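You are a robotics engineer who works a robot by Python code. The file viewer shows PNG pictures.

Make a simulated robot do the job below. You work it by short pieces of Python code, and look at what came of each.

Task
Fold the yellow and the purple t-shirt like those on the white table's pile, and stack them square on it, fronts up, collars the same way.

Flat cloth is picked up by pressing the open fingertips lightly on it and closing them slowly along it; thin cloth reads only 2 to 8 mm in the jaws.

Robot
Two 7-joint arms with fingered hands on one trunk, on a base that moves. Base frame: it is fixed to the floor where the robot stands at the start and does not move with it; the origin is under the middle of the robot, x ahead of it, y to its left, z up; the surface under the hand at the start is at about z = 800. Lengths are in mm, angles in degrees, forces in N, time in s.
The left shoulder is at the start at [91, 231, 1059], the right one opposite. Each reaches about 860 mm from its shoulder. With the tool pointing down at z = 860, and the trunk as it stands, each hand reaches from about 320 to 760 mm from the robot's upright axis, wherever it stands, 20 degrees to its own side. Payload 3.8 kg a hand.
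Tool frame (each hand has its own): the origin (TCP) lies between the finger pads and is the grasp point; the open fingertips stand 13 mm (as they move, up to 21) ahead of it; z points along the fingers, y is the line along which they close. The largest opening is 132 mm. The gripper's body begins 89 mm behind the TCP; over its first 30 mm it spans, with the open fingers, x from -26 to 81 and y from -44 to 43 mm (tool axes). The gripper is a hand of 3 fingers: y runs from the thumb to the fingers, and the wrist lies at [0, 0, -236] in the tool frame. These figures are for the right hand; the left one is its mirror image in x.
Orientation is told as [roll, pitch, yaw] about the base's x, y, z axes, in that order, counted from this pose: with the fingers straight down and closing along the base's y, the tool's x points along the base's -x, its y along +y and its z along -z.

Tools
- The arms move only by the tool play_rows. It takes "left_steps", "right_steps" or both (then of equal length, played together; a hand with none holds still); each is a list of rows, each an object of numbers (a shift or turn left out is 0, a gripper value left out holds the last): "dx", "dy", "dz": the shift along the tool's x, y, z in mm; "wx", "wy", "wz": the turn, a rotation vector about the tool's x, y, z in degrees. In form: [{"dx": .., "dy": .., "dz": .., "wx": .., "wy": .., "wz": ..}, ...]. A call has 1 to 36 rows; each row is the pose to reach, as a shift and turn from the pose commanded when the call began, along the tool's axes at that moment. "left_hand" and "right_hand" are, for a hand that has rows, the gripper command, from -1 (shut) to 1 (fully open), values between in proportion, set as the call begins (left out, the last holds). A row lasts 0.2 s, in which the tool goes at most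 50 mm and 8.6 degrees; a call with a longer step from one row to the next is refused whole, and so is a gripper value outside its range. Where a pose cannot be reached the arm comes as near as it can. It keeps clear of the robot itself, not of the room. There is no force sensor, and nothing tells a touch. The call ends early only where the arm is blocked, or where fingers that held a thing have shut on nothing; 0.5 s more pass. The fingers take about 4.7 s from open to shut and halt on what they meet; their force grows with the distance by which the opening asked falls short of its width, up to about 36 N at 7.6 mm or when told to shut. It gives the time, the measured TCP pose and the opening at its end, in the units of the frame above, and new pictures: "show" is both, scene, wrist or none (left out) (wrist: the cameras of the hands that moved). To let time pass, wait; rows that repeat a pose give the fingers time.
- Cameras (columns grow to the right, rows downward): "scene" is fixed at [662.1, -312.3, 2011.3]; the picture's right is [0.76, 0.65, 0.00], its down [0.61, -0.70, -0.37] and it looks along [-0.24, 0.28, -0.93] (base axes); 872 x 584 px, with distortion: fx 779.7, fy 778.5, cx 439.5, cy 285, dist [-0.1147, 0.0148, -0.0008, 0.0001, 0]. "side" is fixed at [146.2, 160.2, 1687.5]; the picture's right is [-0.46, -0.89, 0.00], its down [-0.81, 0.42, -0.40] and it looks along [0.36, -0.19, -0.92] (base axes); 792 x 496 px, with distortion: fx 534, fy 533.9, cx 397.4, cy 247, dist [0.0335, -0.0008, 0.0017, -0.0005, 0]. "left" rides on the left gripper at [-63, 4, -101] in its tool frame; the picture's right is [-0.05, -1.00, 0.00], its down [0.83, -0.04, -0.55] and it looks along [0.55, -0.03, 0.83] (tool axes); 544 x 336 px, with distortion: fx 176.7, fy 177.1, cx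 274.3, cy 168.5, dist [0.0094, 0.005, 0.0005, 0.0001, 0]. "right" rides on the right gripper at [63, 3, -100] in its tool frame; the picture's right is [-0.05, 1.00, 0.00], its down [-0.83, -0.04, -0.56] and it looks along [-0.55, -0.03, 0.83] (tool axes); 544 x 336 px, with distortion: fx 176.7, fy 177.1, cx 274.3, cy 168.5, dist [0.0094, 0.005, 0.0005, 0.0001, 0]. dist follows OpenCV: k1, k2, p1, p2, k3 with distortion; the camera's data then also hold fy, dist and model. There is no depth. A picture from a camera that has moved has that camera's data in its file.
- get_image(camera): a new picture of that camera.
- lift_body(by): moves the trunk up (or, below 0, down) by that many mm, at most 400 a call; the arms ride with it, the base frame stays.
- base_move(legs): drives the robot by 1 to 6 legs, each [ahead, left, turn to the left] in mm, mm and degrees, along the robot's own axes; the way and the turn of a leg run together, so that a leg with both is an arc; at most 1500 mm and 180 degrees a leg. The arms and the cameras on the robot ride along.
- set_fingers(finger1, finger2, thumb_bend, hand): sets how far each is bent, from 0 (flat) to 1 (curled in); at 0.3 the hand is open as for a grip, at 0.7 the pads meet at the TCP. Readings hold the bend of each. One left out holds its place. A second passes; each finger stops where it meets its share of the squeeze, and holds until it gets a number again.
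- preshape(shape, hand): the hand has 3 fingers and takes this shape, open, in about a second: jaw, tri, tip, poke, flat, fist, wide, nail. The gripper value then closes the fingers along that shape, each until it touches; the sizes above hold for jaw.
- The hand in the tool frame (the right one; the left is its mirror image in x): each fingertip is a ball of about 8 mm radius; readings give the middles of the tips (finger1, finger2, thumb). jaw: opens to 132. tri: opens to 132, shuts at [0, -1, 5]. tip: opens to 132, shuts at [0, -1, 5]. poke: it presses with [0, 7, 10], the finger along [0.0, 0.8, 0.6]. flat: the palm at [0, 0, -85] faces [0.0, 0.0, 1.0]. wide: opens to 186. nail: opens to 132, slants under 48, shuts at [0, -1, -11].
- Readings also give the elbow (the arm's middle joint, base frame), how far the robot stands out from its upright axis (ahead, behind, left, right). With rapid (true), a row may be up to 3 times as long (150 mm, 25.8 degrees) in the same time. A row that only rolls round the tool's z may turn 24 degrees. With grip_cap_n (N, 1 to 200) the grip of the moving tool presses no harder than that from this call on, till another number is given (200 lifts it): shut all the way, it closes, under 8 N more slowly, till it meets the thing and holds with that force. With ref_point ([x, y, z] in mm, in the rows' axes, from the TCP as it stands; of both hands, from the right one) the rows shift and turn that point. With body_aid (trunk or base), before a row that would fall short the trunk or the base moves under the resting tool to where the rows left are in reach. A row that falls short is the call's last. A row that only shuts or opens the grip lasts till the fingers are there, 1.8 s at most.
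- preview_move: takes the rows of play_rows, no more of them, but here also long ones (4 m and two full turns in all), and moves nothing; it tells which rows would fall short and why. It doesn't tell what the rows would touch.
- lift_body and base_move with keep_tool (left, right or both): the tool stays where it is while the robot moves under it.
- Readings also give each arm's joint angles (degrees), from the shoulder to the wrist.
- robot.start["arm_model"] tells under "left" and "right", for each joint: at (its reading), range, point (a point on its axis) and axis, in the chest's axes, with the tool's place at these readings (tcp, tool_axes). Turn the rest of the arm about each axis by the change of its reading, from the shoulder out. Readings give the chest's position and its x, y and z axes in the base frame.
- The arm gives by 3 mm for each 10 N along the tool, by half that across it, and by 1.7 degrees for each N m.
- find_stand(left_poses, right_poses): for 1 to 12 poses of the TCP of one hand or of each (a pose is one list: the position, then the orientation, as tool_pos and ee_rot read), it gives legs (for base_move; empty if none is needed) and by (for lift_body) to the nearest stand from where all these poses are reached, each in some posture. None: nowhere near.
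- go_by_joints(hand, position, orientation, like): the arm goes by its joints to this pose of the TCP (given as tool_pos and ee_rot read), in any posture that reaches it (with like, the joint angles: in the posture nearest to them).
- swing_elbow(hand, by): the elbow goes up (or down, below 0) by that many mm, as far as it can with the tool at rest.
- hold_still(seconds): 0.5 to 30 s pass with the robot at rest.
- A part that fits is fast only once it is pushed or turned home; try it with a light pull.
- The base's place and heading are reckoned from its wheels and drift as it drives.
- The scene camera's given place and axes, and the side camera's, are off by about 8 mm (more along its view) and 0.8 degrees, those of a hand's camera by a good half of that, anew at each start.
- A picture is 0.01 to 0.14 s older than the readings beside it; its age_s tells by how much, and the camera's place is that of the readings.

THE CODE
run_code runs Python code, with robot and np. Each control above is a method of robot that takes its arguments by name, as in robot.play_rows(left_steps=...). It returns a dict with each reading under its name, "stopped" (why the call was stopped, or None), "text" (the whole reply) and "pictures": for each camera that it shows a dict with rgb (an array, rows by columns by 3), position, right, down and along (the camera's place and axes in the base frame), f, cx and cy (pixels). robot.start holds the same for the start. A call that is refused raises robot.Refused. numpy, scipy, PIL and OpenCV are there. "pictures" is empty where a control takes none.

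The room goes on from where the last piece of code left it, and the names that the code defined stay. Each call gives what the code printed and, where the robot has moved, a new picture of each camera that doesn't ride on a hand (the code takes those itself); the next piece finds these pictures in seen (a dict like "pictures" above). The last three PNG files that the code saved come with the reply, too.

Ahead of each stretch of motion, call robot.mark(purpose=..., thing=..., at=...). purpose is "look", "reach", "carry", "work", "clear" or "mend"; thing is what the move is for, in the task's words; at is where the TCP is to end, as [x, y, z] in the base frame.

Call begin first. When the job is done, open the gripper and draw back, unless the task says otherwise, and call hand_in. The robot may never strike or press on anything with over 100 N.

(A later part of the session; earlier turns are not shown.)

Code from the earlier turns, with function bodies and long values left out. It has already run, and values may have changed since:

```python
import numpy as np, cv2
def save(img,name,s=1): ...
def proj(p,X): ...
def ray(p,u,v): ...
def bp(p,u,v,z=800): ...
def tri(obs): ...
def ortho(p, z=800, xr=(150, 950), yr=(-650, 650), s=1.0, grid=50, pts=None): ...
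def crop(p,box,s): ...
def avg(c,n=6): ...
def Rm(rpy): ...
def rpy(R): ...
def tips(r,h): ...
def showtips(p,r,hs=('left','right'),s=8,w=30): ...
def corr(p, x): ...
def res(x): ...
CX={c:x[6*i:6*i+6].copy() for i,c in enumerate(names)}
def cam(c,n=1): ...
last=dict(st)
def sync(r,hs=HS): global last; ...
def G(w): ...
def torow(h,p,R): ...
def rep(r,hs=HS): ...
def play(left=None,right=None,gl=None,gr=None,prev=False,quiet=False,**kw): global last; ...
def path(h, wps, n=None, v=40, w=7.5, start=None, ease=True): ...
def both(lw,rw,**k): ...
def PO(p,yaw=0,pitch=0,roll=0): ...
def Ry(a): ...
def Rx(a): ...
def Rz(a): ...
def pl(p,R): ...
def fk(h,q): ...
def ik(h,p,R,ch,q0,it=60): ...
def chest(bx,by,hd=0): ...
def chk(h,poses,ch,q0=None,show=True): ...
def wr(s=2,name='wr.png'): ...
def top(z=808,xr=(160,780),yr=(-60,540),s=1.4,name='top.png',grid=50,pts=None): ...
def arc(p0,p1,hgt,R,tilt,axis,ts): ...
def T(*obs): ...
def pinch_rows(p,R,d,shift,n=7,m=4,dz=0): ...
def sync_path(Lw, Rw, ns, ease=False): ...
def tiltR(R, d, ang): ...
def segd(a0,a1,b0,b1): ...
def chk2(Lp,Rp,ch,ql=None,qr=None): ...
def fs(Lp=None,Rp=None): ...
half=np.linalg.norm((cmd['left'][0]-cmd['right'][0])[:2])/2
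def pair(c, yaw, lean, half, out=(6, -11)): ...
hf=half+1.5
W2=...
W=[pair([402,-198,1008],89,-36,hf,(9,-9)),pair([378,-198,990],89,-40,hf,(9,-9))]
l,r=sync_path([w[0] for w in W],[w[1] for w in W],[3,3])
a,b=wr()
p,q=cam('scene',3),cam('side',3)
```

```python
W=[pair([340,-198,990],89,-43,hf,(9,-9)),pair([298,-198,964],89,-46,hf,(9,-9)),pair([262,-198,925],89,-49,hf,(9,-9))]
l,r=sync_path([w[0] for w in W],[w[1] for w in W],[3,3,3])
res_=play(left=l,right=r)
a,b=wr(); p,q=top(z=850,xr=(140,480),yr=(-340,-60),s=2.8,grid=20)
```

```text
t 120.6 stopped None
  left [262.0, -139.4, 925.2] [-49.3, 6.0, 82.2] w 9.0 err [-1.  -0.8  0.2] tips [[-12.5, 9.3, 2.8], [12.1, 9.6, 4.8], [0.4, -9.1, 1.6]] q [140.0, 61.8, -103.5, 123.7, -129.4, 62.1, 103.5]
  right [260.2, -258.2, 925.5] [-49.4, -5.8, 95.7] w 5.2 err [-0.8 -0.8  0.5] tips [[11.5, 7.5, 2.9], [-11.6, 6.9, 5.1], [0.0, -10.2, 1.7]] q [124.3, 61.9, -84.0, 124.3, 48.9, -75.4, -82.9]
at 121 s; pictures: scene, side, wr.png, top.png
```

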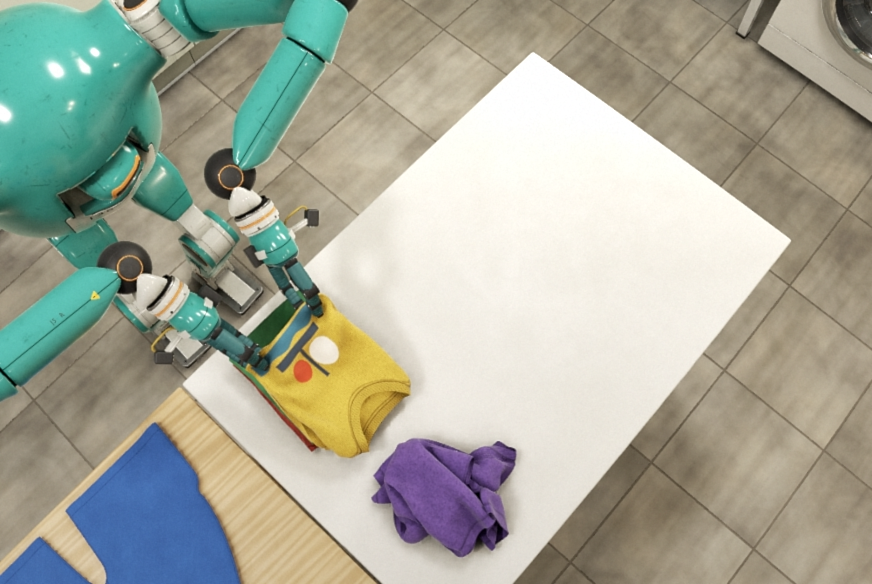

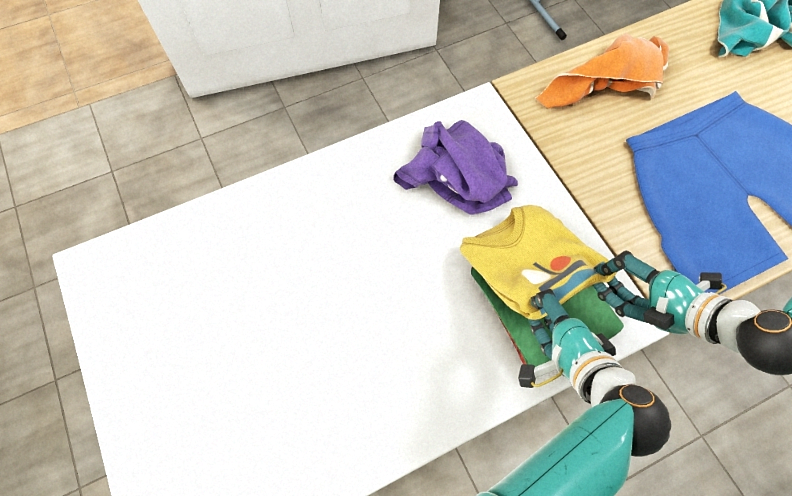

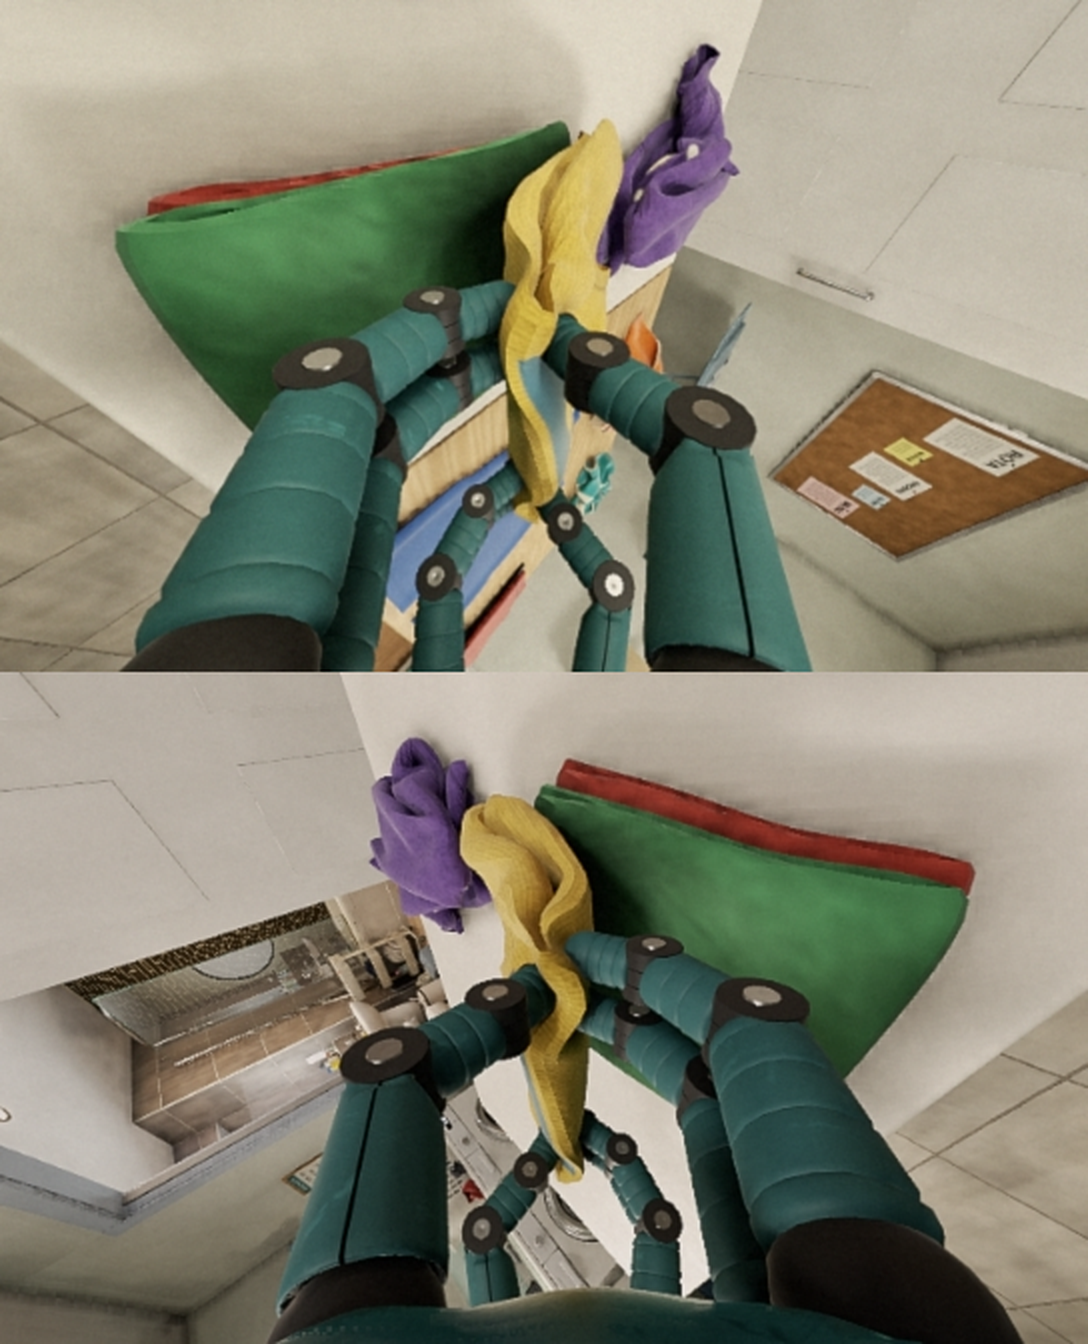

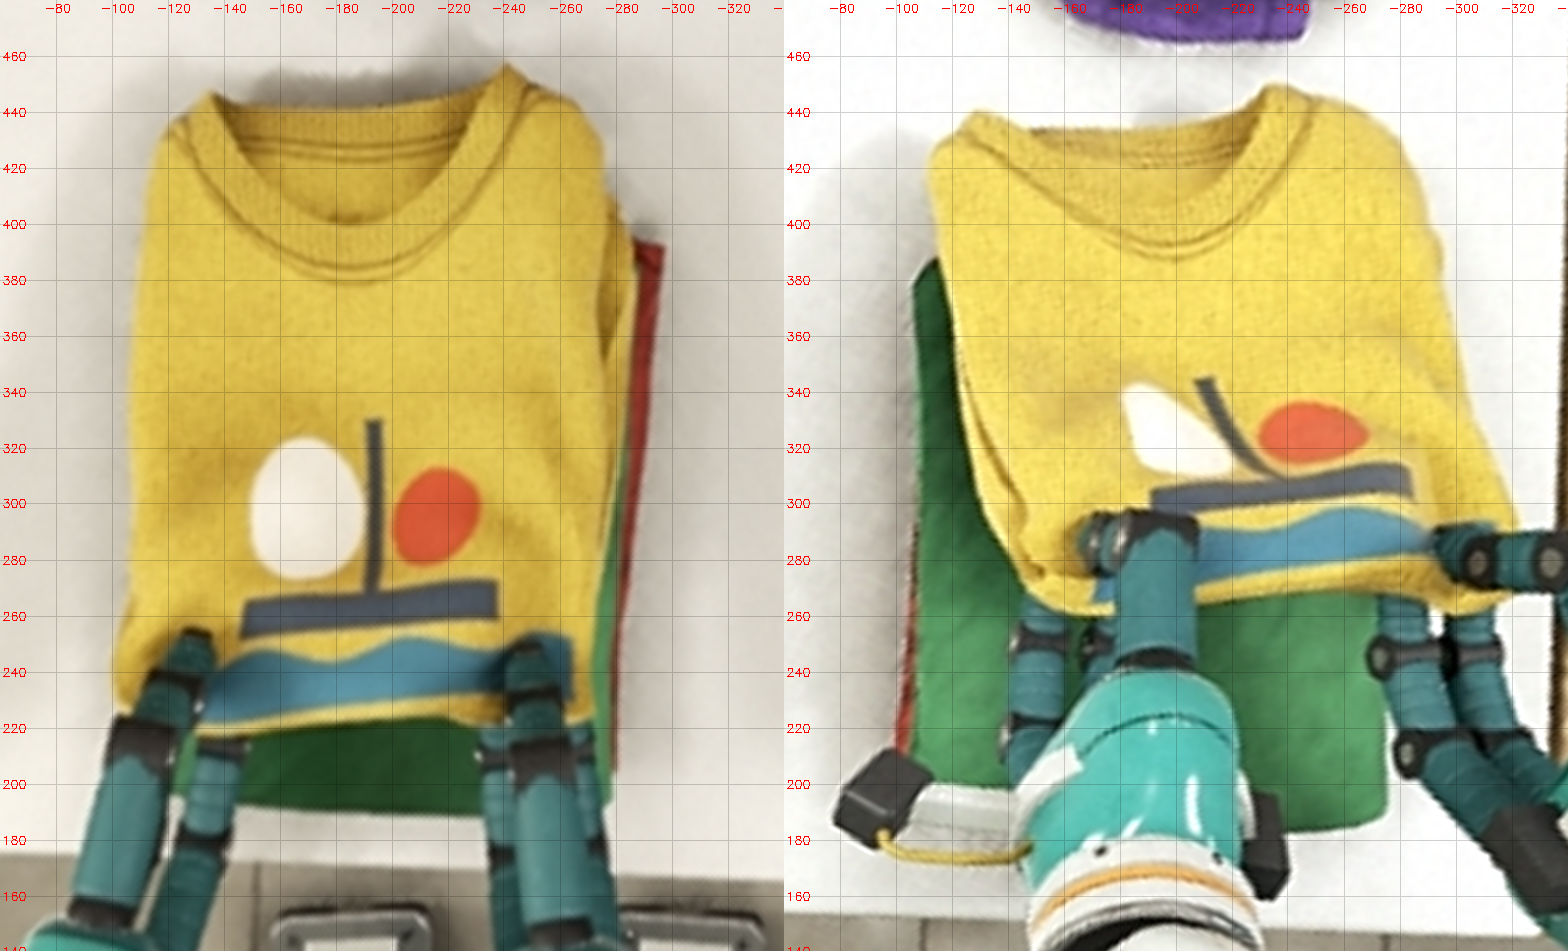

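```python
W=[pair([226,-202,922],86.5,-50,hf,(9,-9))]
l,r=sync_path([w[0] for w in W],[w[1] for w in W],[5])
res_=play(left=l,right=r)
a,b=wr(); p,q=top(z=850,xr=(140,480),yr=(-340,-60),s=2.8,grid=20)
```

```text
t 122.2 stopped None
  left [229.1, -143.4, 922.9] [-50.3, 5.7, 79.8] w 9.0 err [-0.5 -0.7  0.9] tips [[-12.5, 9.3, 2.8], [12.1, 9.6, 4.8], [0.4, -9.1, 1.6]] q [140.7, 62.8, -103.7, 130.8, -132.6, 64.7, 107.4]
  right [221.5, -261.9, 922.7] [-50.3, -5.5, 93.4] w 5.2 err [-0.9 -0.6  0.7] tips [[11.5, 7.5, 2.9], [-11.6, 6.9, 5.1], [0.0, -10.2, 1.7]] q [124.6, 61.3, -83.7, 132.2, 47.4, -83.4, -75.2]
at 124 s; pictures: scene, side, wr.png, top.png
```

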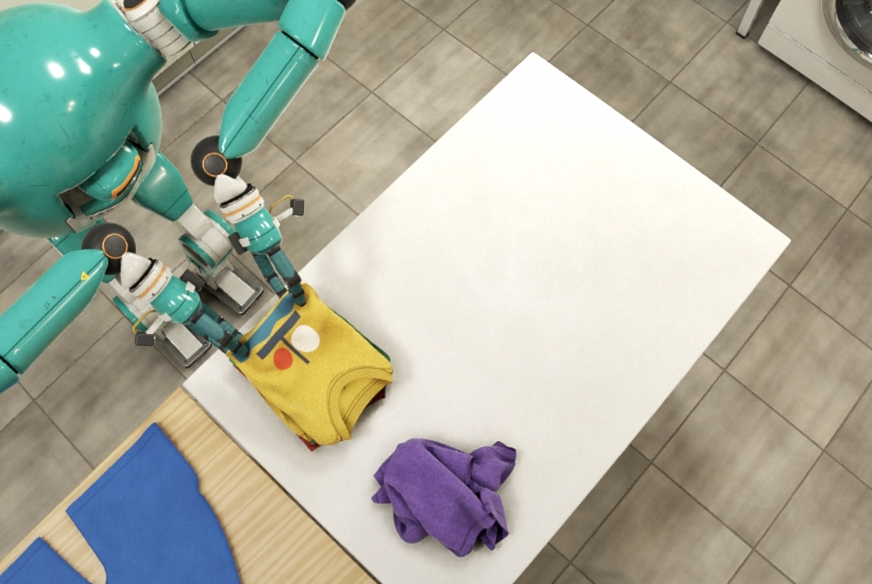

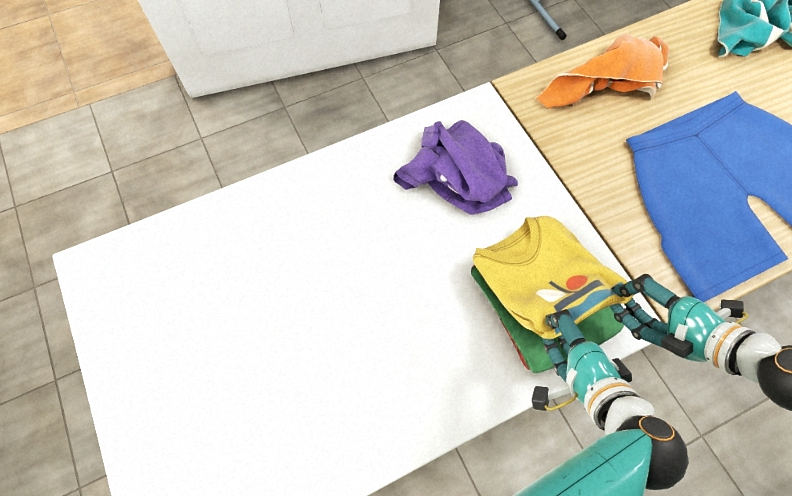

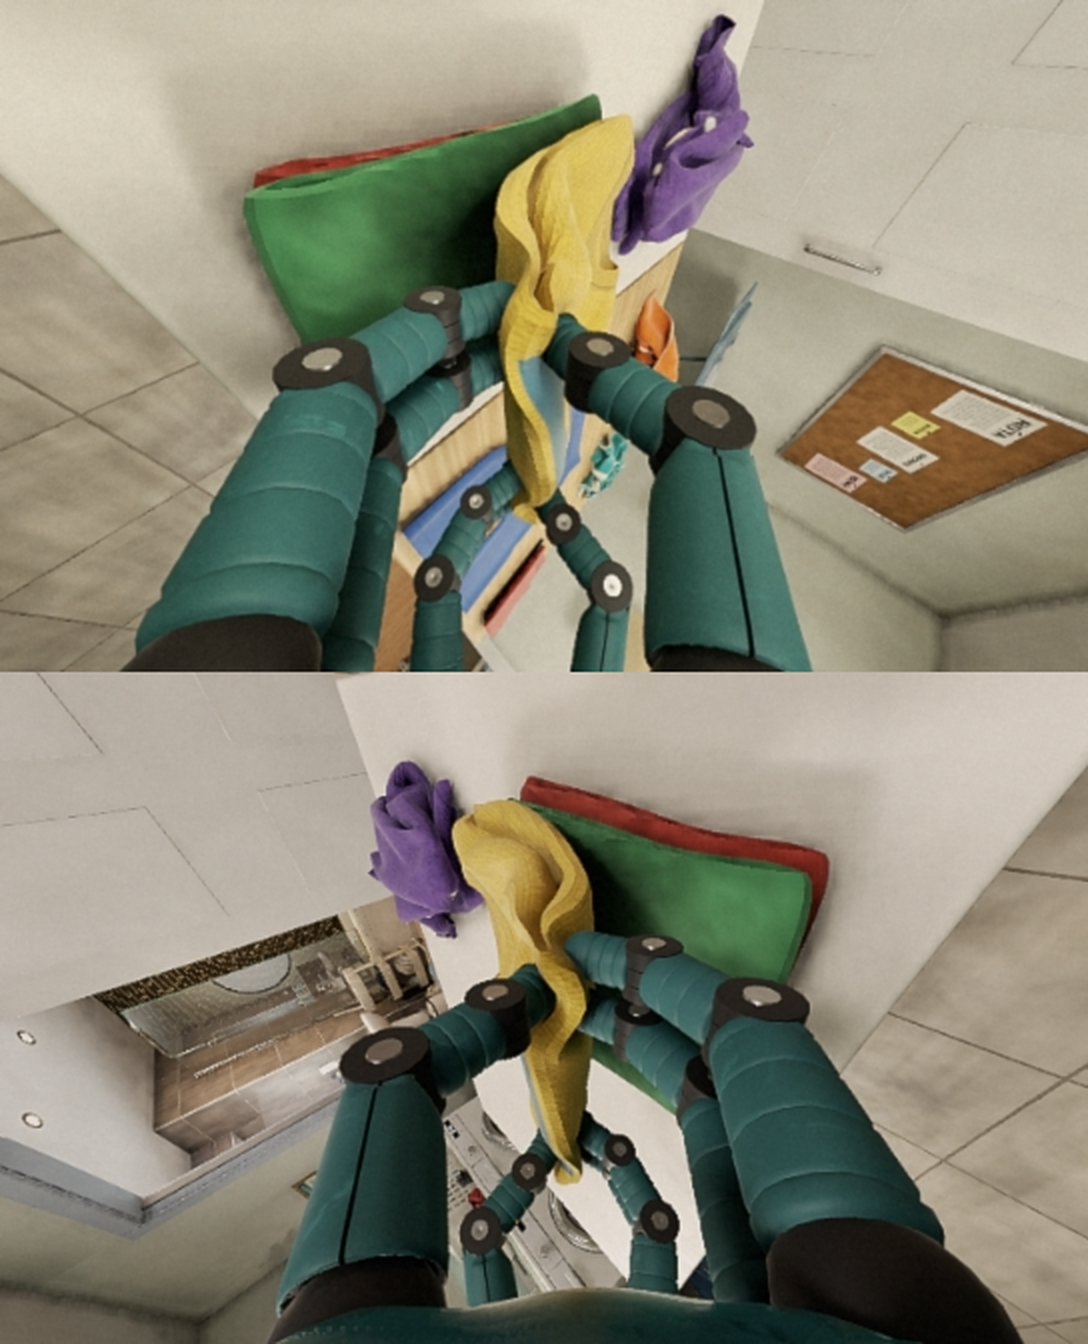

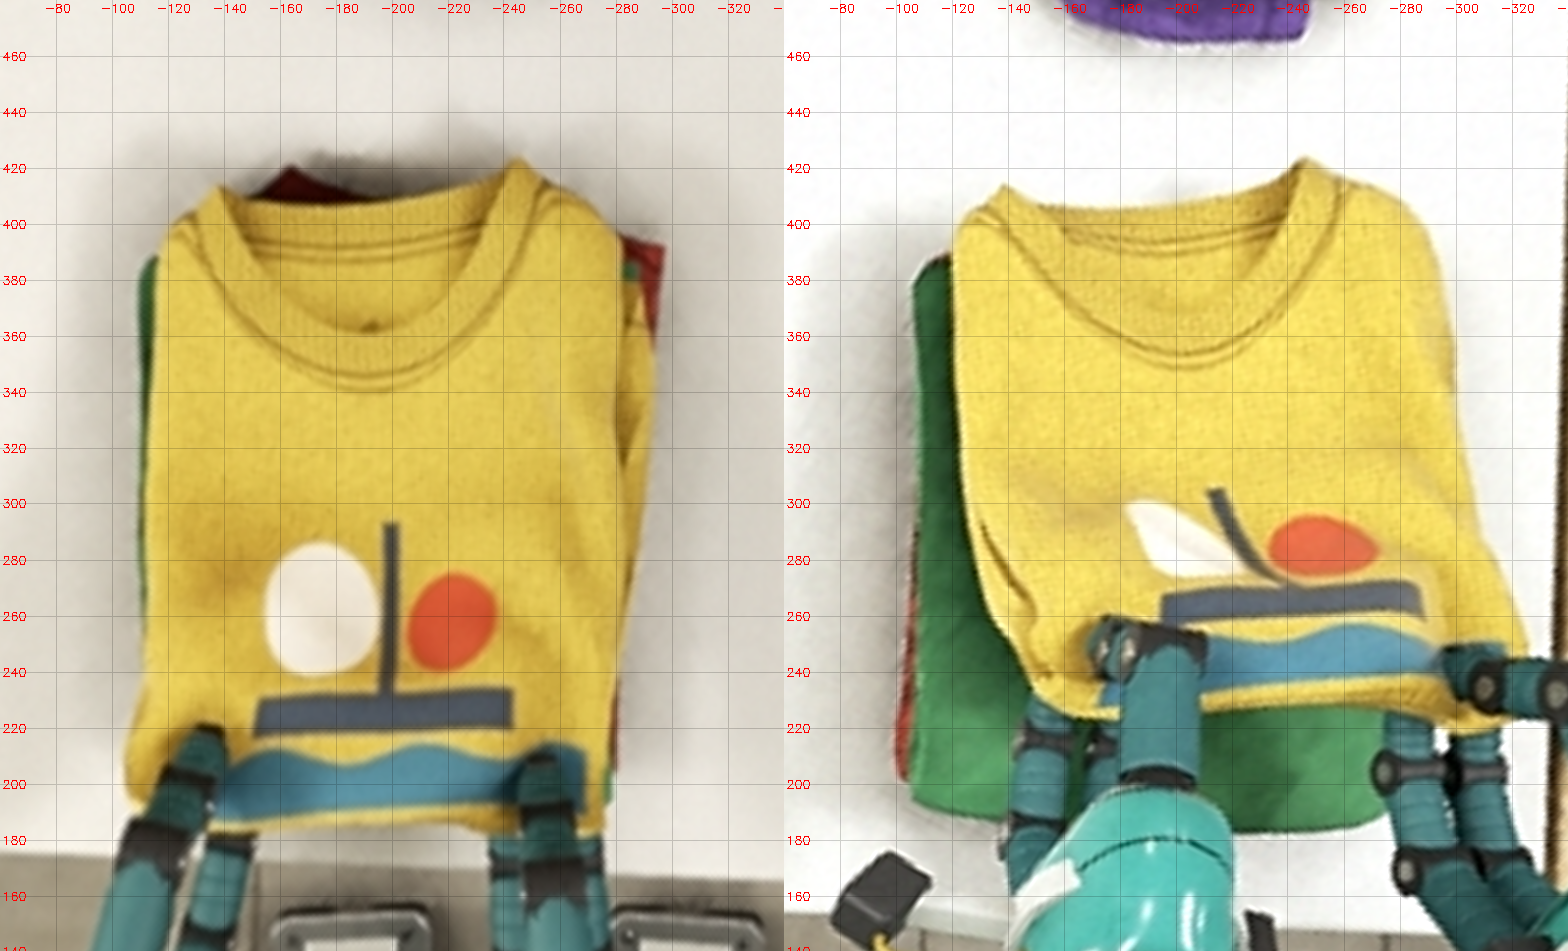

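```python
W=[pair([209,-201,888],86.5,-53,hf,(9,-9)),pair([201,-199.5,857],86.5,-55,hf,(9,-9))]
l,r=sync_path([w[0] for w in W],[w[1] for w in W],[3,4])
res_=play(left=l,right=r)
p,q=top(z=850,xr=(140,480),yr=(-340,-60),s=2.8,grid=20,name='t0.png')
robot.mark(purpose='clear',thing='folded yellow t-shirt',at=[155,-258,885])
W=[pair([204,-199.5,863],86.5,-55,hf,(9,-9))]
l,r=sync_path([w[0] for w in W],[w[1] for w in W],[5])
res_=play(left=l,right=r,gl=32,gr=30,quiet=True)
W=[pair([180,-199.5,863],86.5,-52,hf,(9,-9)),pair([155,-199.5,868],86.5,-46,hf+3,(9,-9))]
l,r=sync_path([w[0] for w in W],[w[1] for w in W],[3,3])
res_=play(left=l,right=r)
a,b=wr(); p,q=top(z=850,xr=(140,480),yr=(-340,-60),s=2.8,grid=20)
```

```text
t 128.1 stopped None
  left [203.5, -141.8, 861.9] [-55.9, 4.9, 79.0] w 8.7 err [-1.1 -1.6  4.9] tips [[-12.4, 8.9, 3.7], [12.1, 9.6, 4.8], [-0.9, -10.1, 2.4]] q [129.8, 57.7, -107.7, 137.1, -154.5, 75.1, 119.8]
  right [196.4, -259.5, 859.4] [-55.4, -5.4, 94.0] w 5.2 err [-1.  -0.7  2.4] tips [[11.5, 7.5, 2.9], [-11.7, 5.7, 5.1], [0.0, -10.2, 1.7]] q [116.2, 55.6, -91.7, 137.5, 27.8, -90.1, -64.9]
t 133.3 stopped None
  left [159.0, -137.4, 868.1] [-46.3, 6.2, 79.8] w 31.0 err [ 0.2 -0.2  0.1] tips [[-12.2, 24.2, 5.2], [11.7, 25.1, 5.5], [-0.1, -25.6, 3.6]] q [135.5, 61.1, -104.6, 142.4, -138.6, 72.5, 117.7]
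  right [150.8, -262.9, 868.5] [-46.7, -6.2, 93.1] w 29.9 err [-0.4 -1.1  0.5] tips [[11.9, 22.7, 4.9], [-12.5, 23.5, 5.8], [-0.2, -24.4, 3.6]] q [119.3, 57.5, -85.6, 143.3, 43.3, -91.7, -64.0]
at 133 s; pictures: scene, side, t0.png, wr.png, top.png
```

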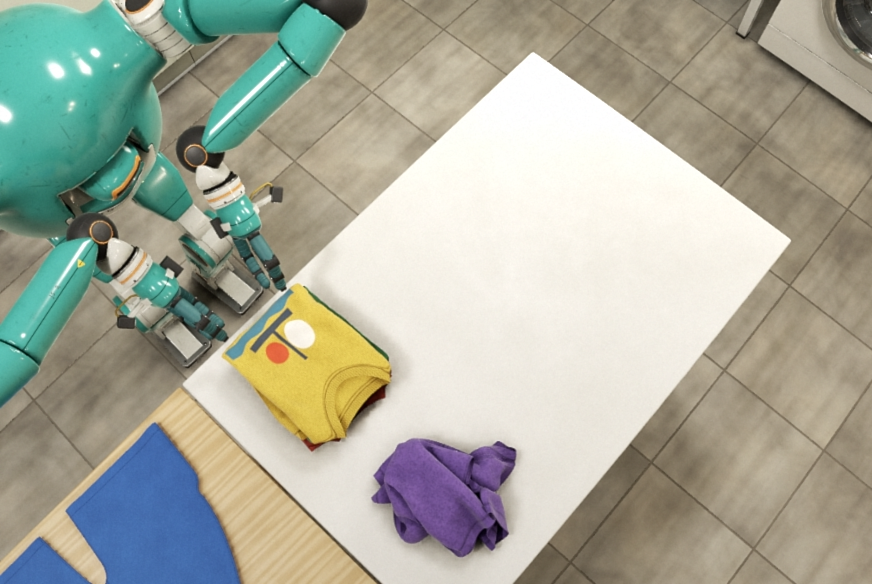

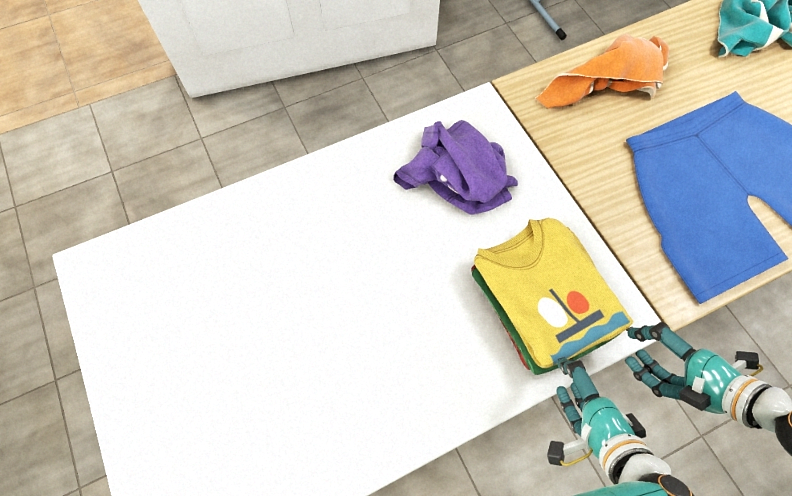

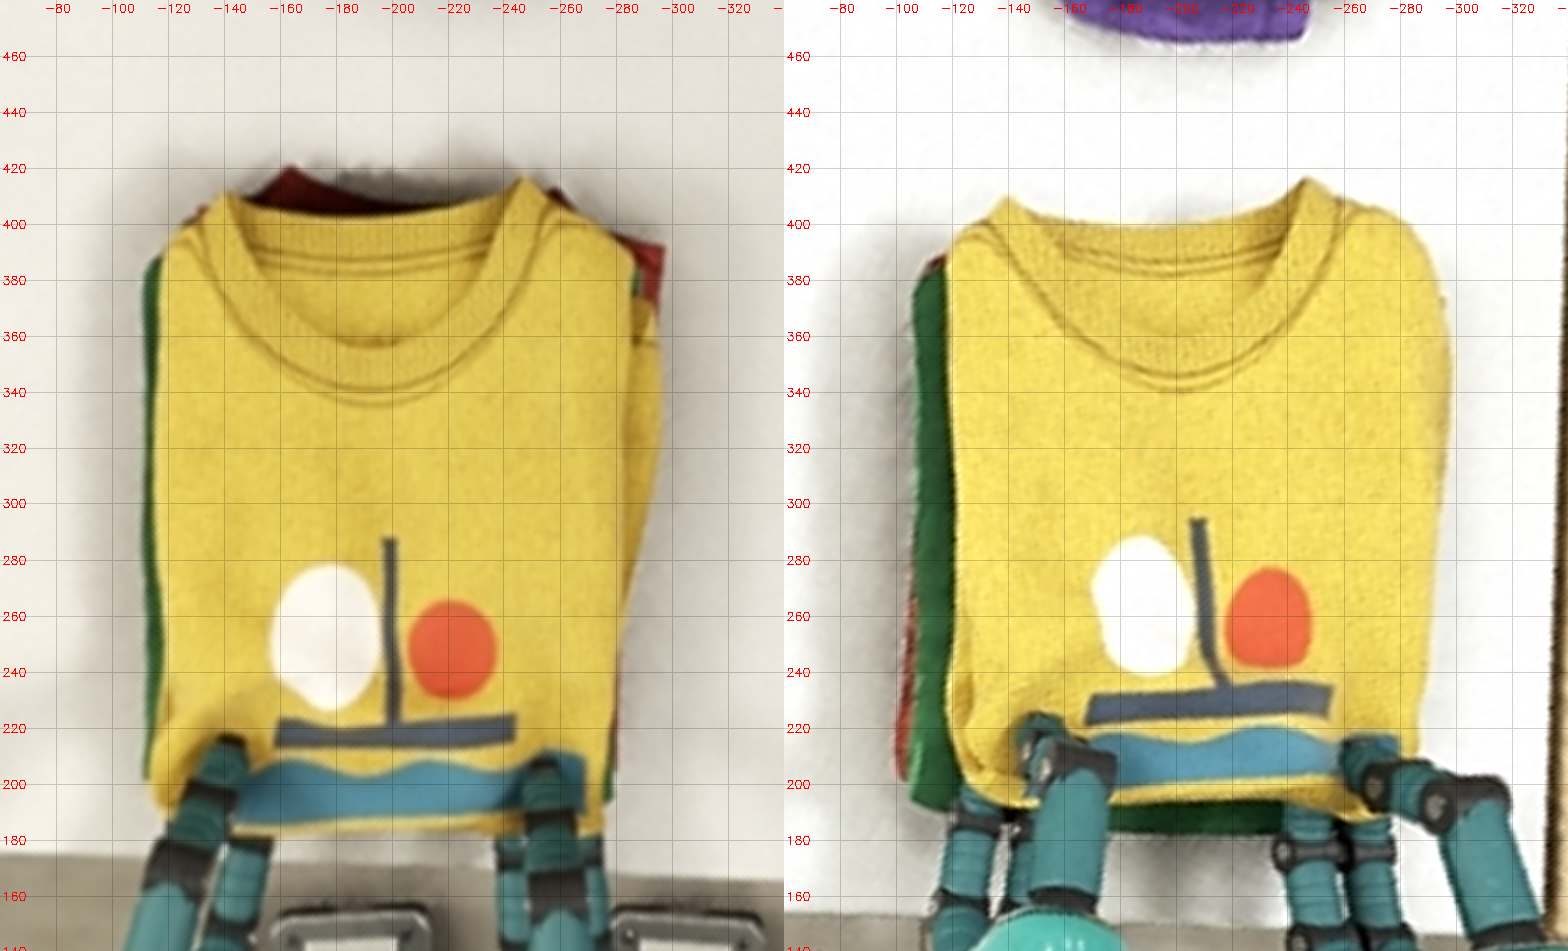

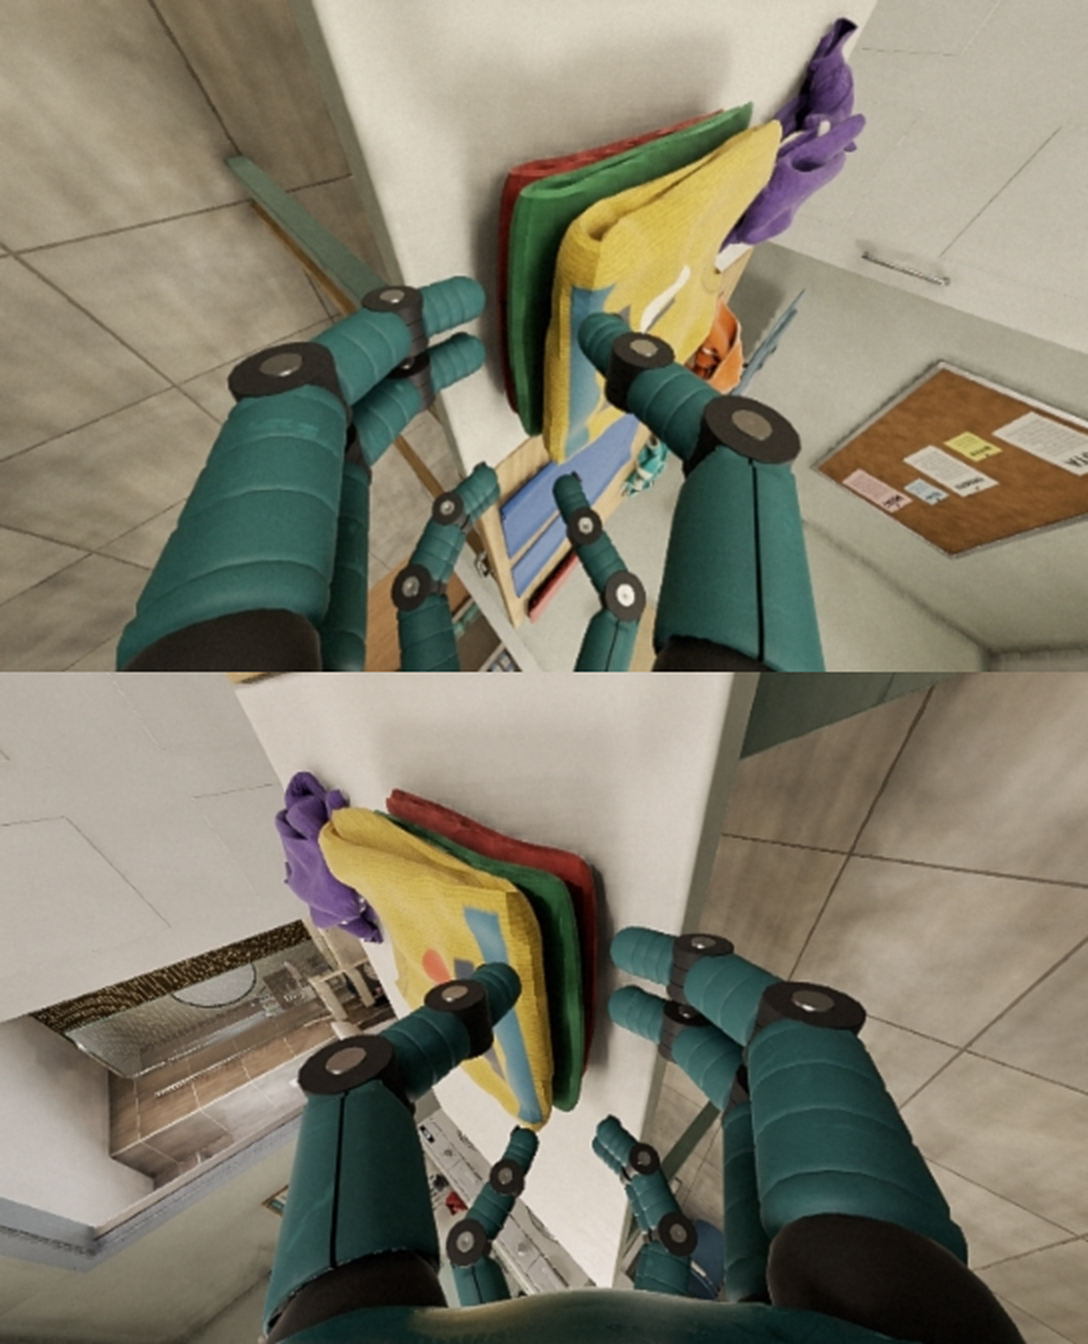

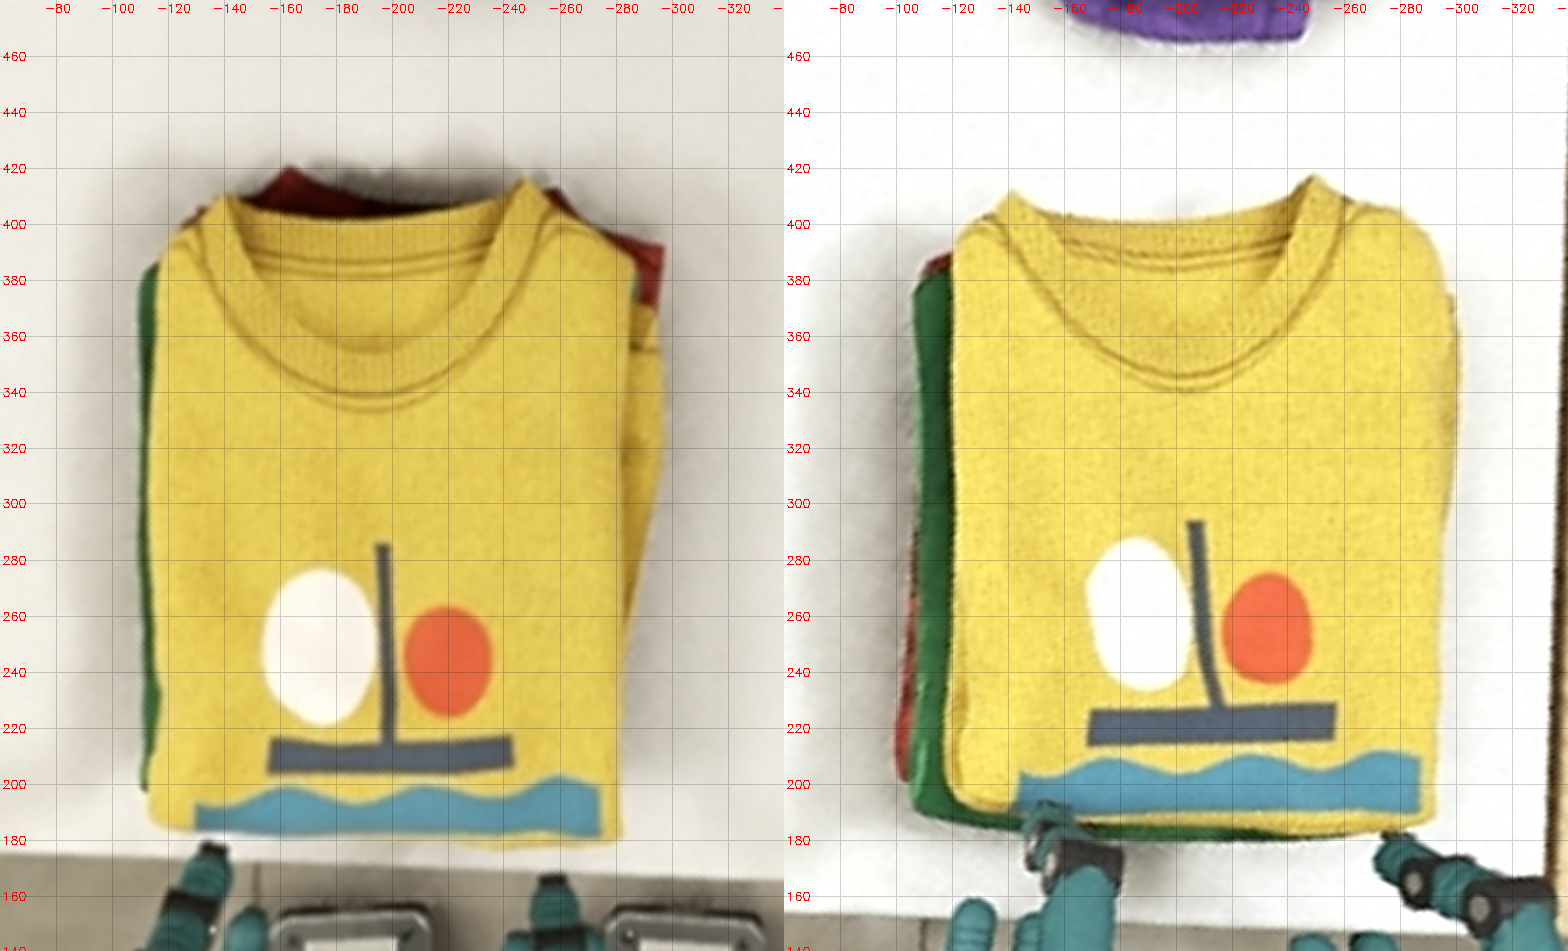

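```python
p,q=cam('scene',8),cam('side',8)
save(np.hstack([ortho(x,z=845,xr=(440,720),yr=(-330,-50),s=3.2,grid=20) for x in (p,q)]),'a.png')
save(np.hstack([crop(p,(360,420,530,570),5.6),crop(q,(385,110,525,225),840/115)]),'b.png')
rep(last); print(last['robot x, y, heading'])
```

```text
t 133.3 stopped None
  left [159.0, -137.4, 868.1] [-46.3, 6.2, 79.8] w 31.0 err [ 0.2 -0.2  0.1] tips [[-12.2, 24.2, 5.2], [11.7, 25.1, 5.5], [-0.1, -25.6, 3.6]] q [135.5, 61.1, -104.6, 142.4, -138.6, 72.5, 117.7]
  right [150.8, -262.9, 868.5] [-46.7, -6.2, 93.1] w 29.9 err [-0.4 -1.1  0.5] tips [[11.9, 22.7, 4.9], [-12.5, 23.5, 5.8], [-0.2, -24.4, 3.6]] q [119.3, 57.5, -85.6, 143.3, 43.3, -91.7, -64.0]
[-324.6, -199.6, 0.4]
at 133 s; pictures: a.png, b.png
```

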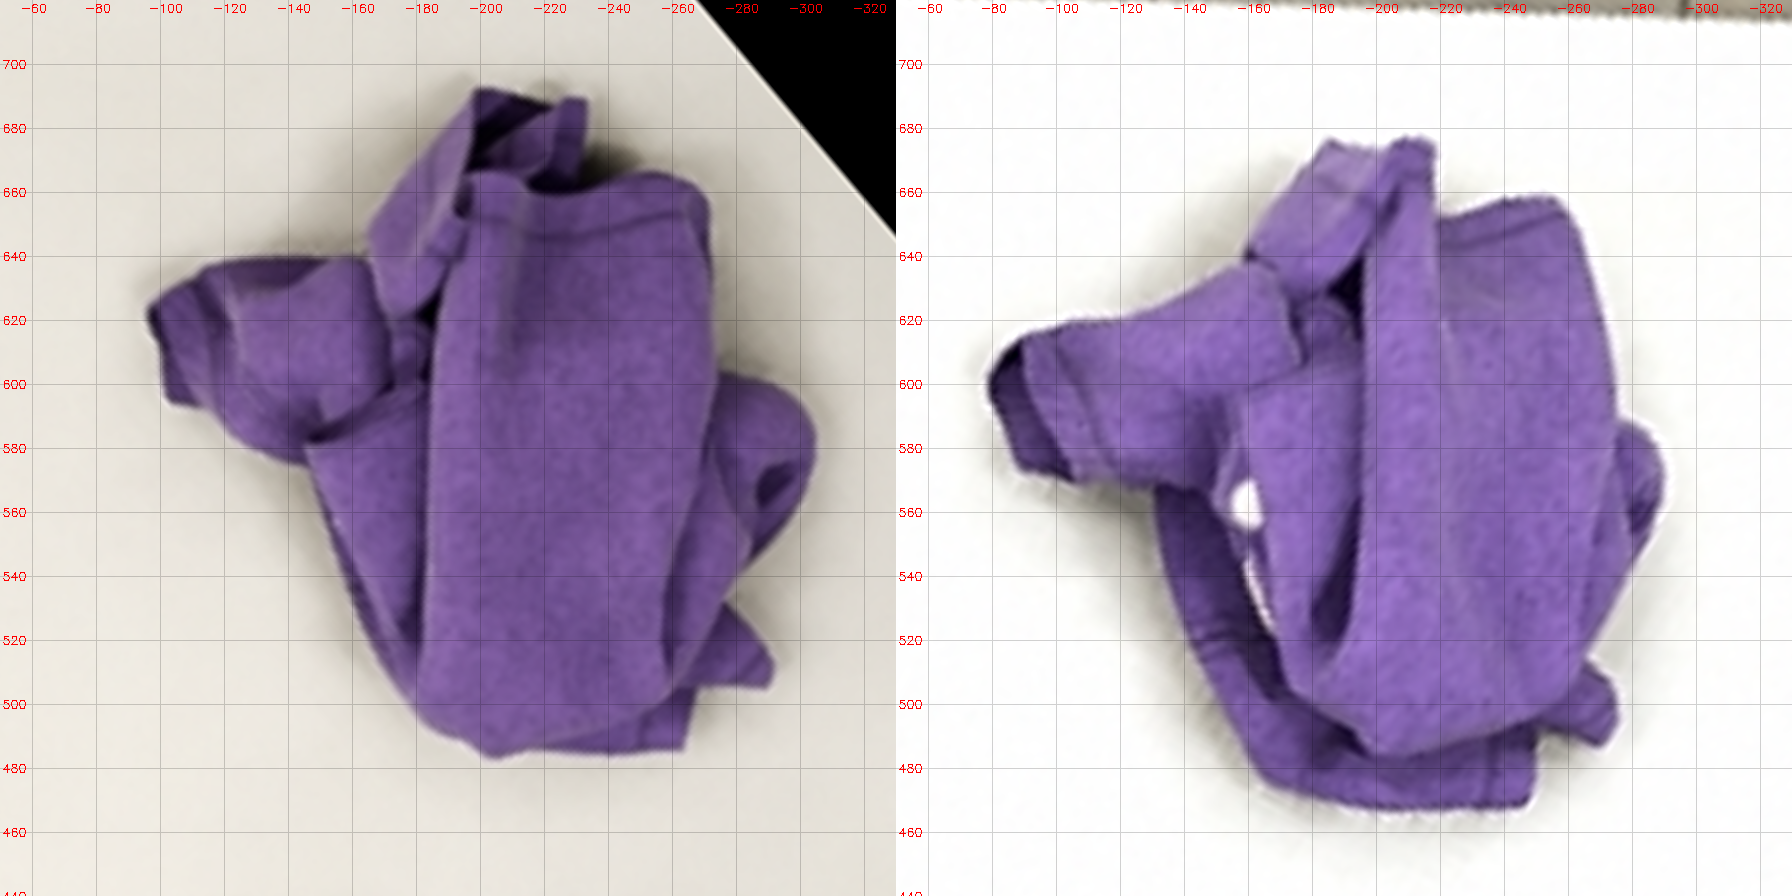

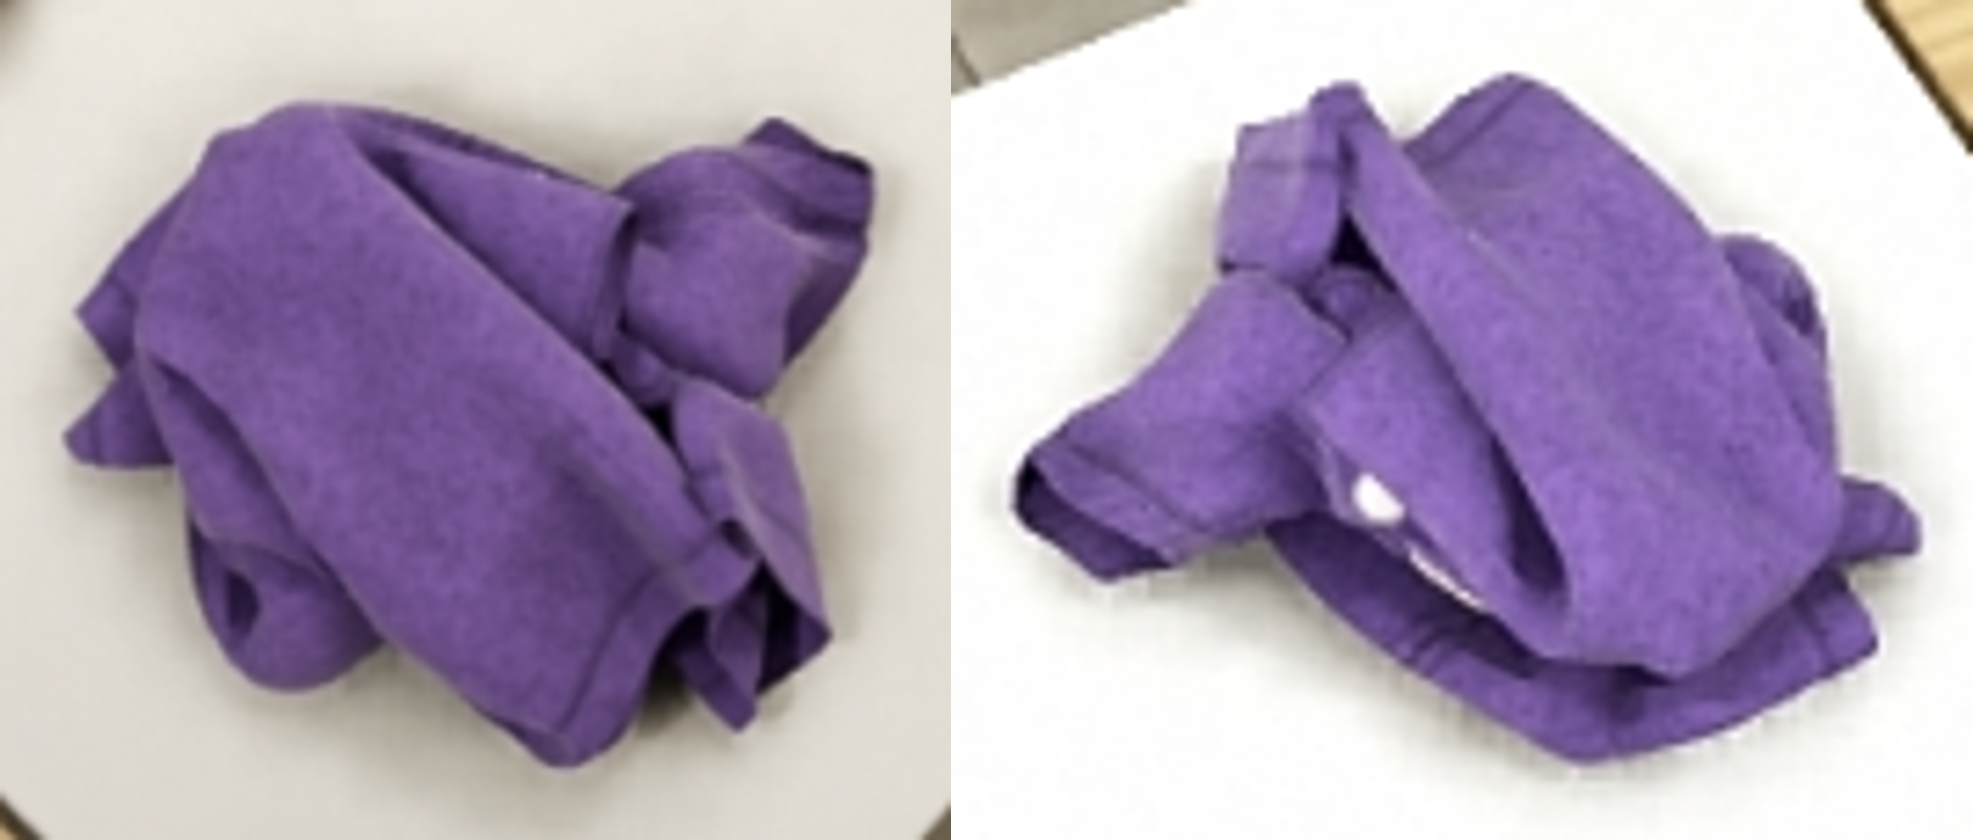

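```python
def avgf(c,n=16):
    ims=[robot.get_image(camera=c)['pictures'][c] for i in range(n)]
    p=corr(dict(ims[-1]),CX[c]); p['f32']=np.mean([i['rgb'].astype(np.float32) for i in ims],0); p['rgb']=p['f32'].round().astype(np.uint8); return p
def enh(p,box,s,gain=3.0,sig=4):
    f=p.get('f32',p['rgb'].astype(np.float32))[box[1]:box[3],box[0]:box[2]]
    g=f.mean(2); m=(g<170).astype(np.float32)
    lg=np.log(g+8); lo=cv2.GaussianBlur(lg*m,(0,0),sig)/np.maximum(cv2.GaussianBlur(m,(0,0),sig),1e-3)
    o=np.where(m>0,140+(lg-lo)*gain*150+(lo-np.log(110))*70,255)
    o=cv2.resize(np.clip(o,0,255).astype(np.float32),None,fx=s,fy=s,interpolation=cv2.INTER_CUBIC)
    return np.repeat(np.clip(o,0,255).astype(np.uint8)[...,None],3,2)
p,q=avgf('scene',20),avgf('side',20)
save(enh(p,(365,430,525,565),9),'a.png'); save(enh(q,(388,114,524,220),11),'b.png')
```

```text
at 133 s; pictures: a.png, b.png
```

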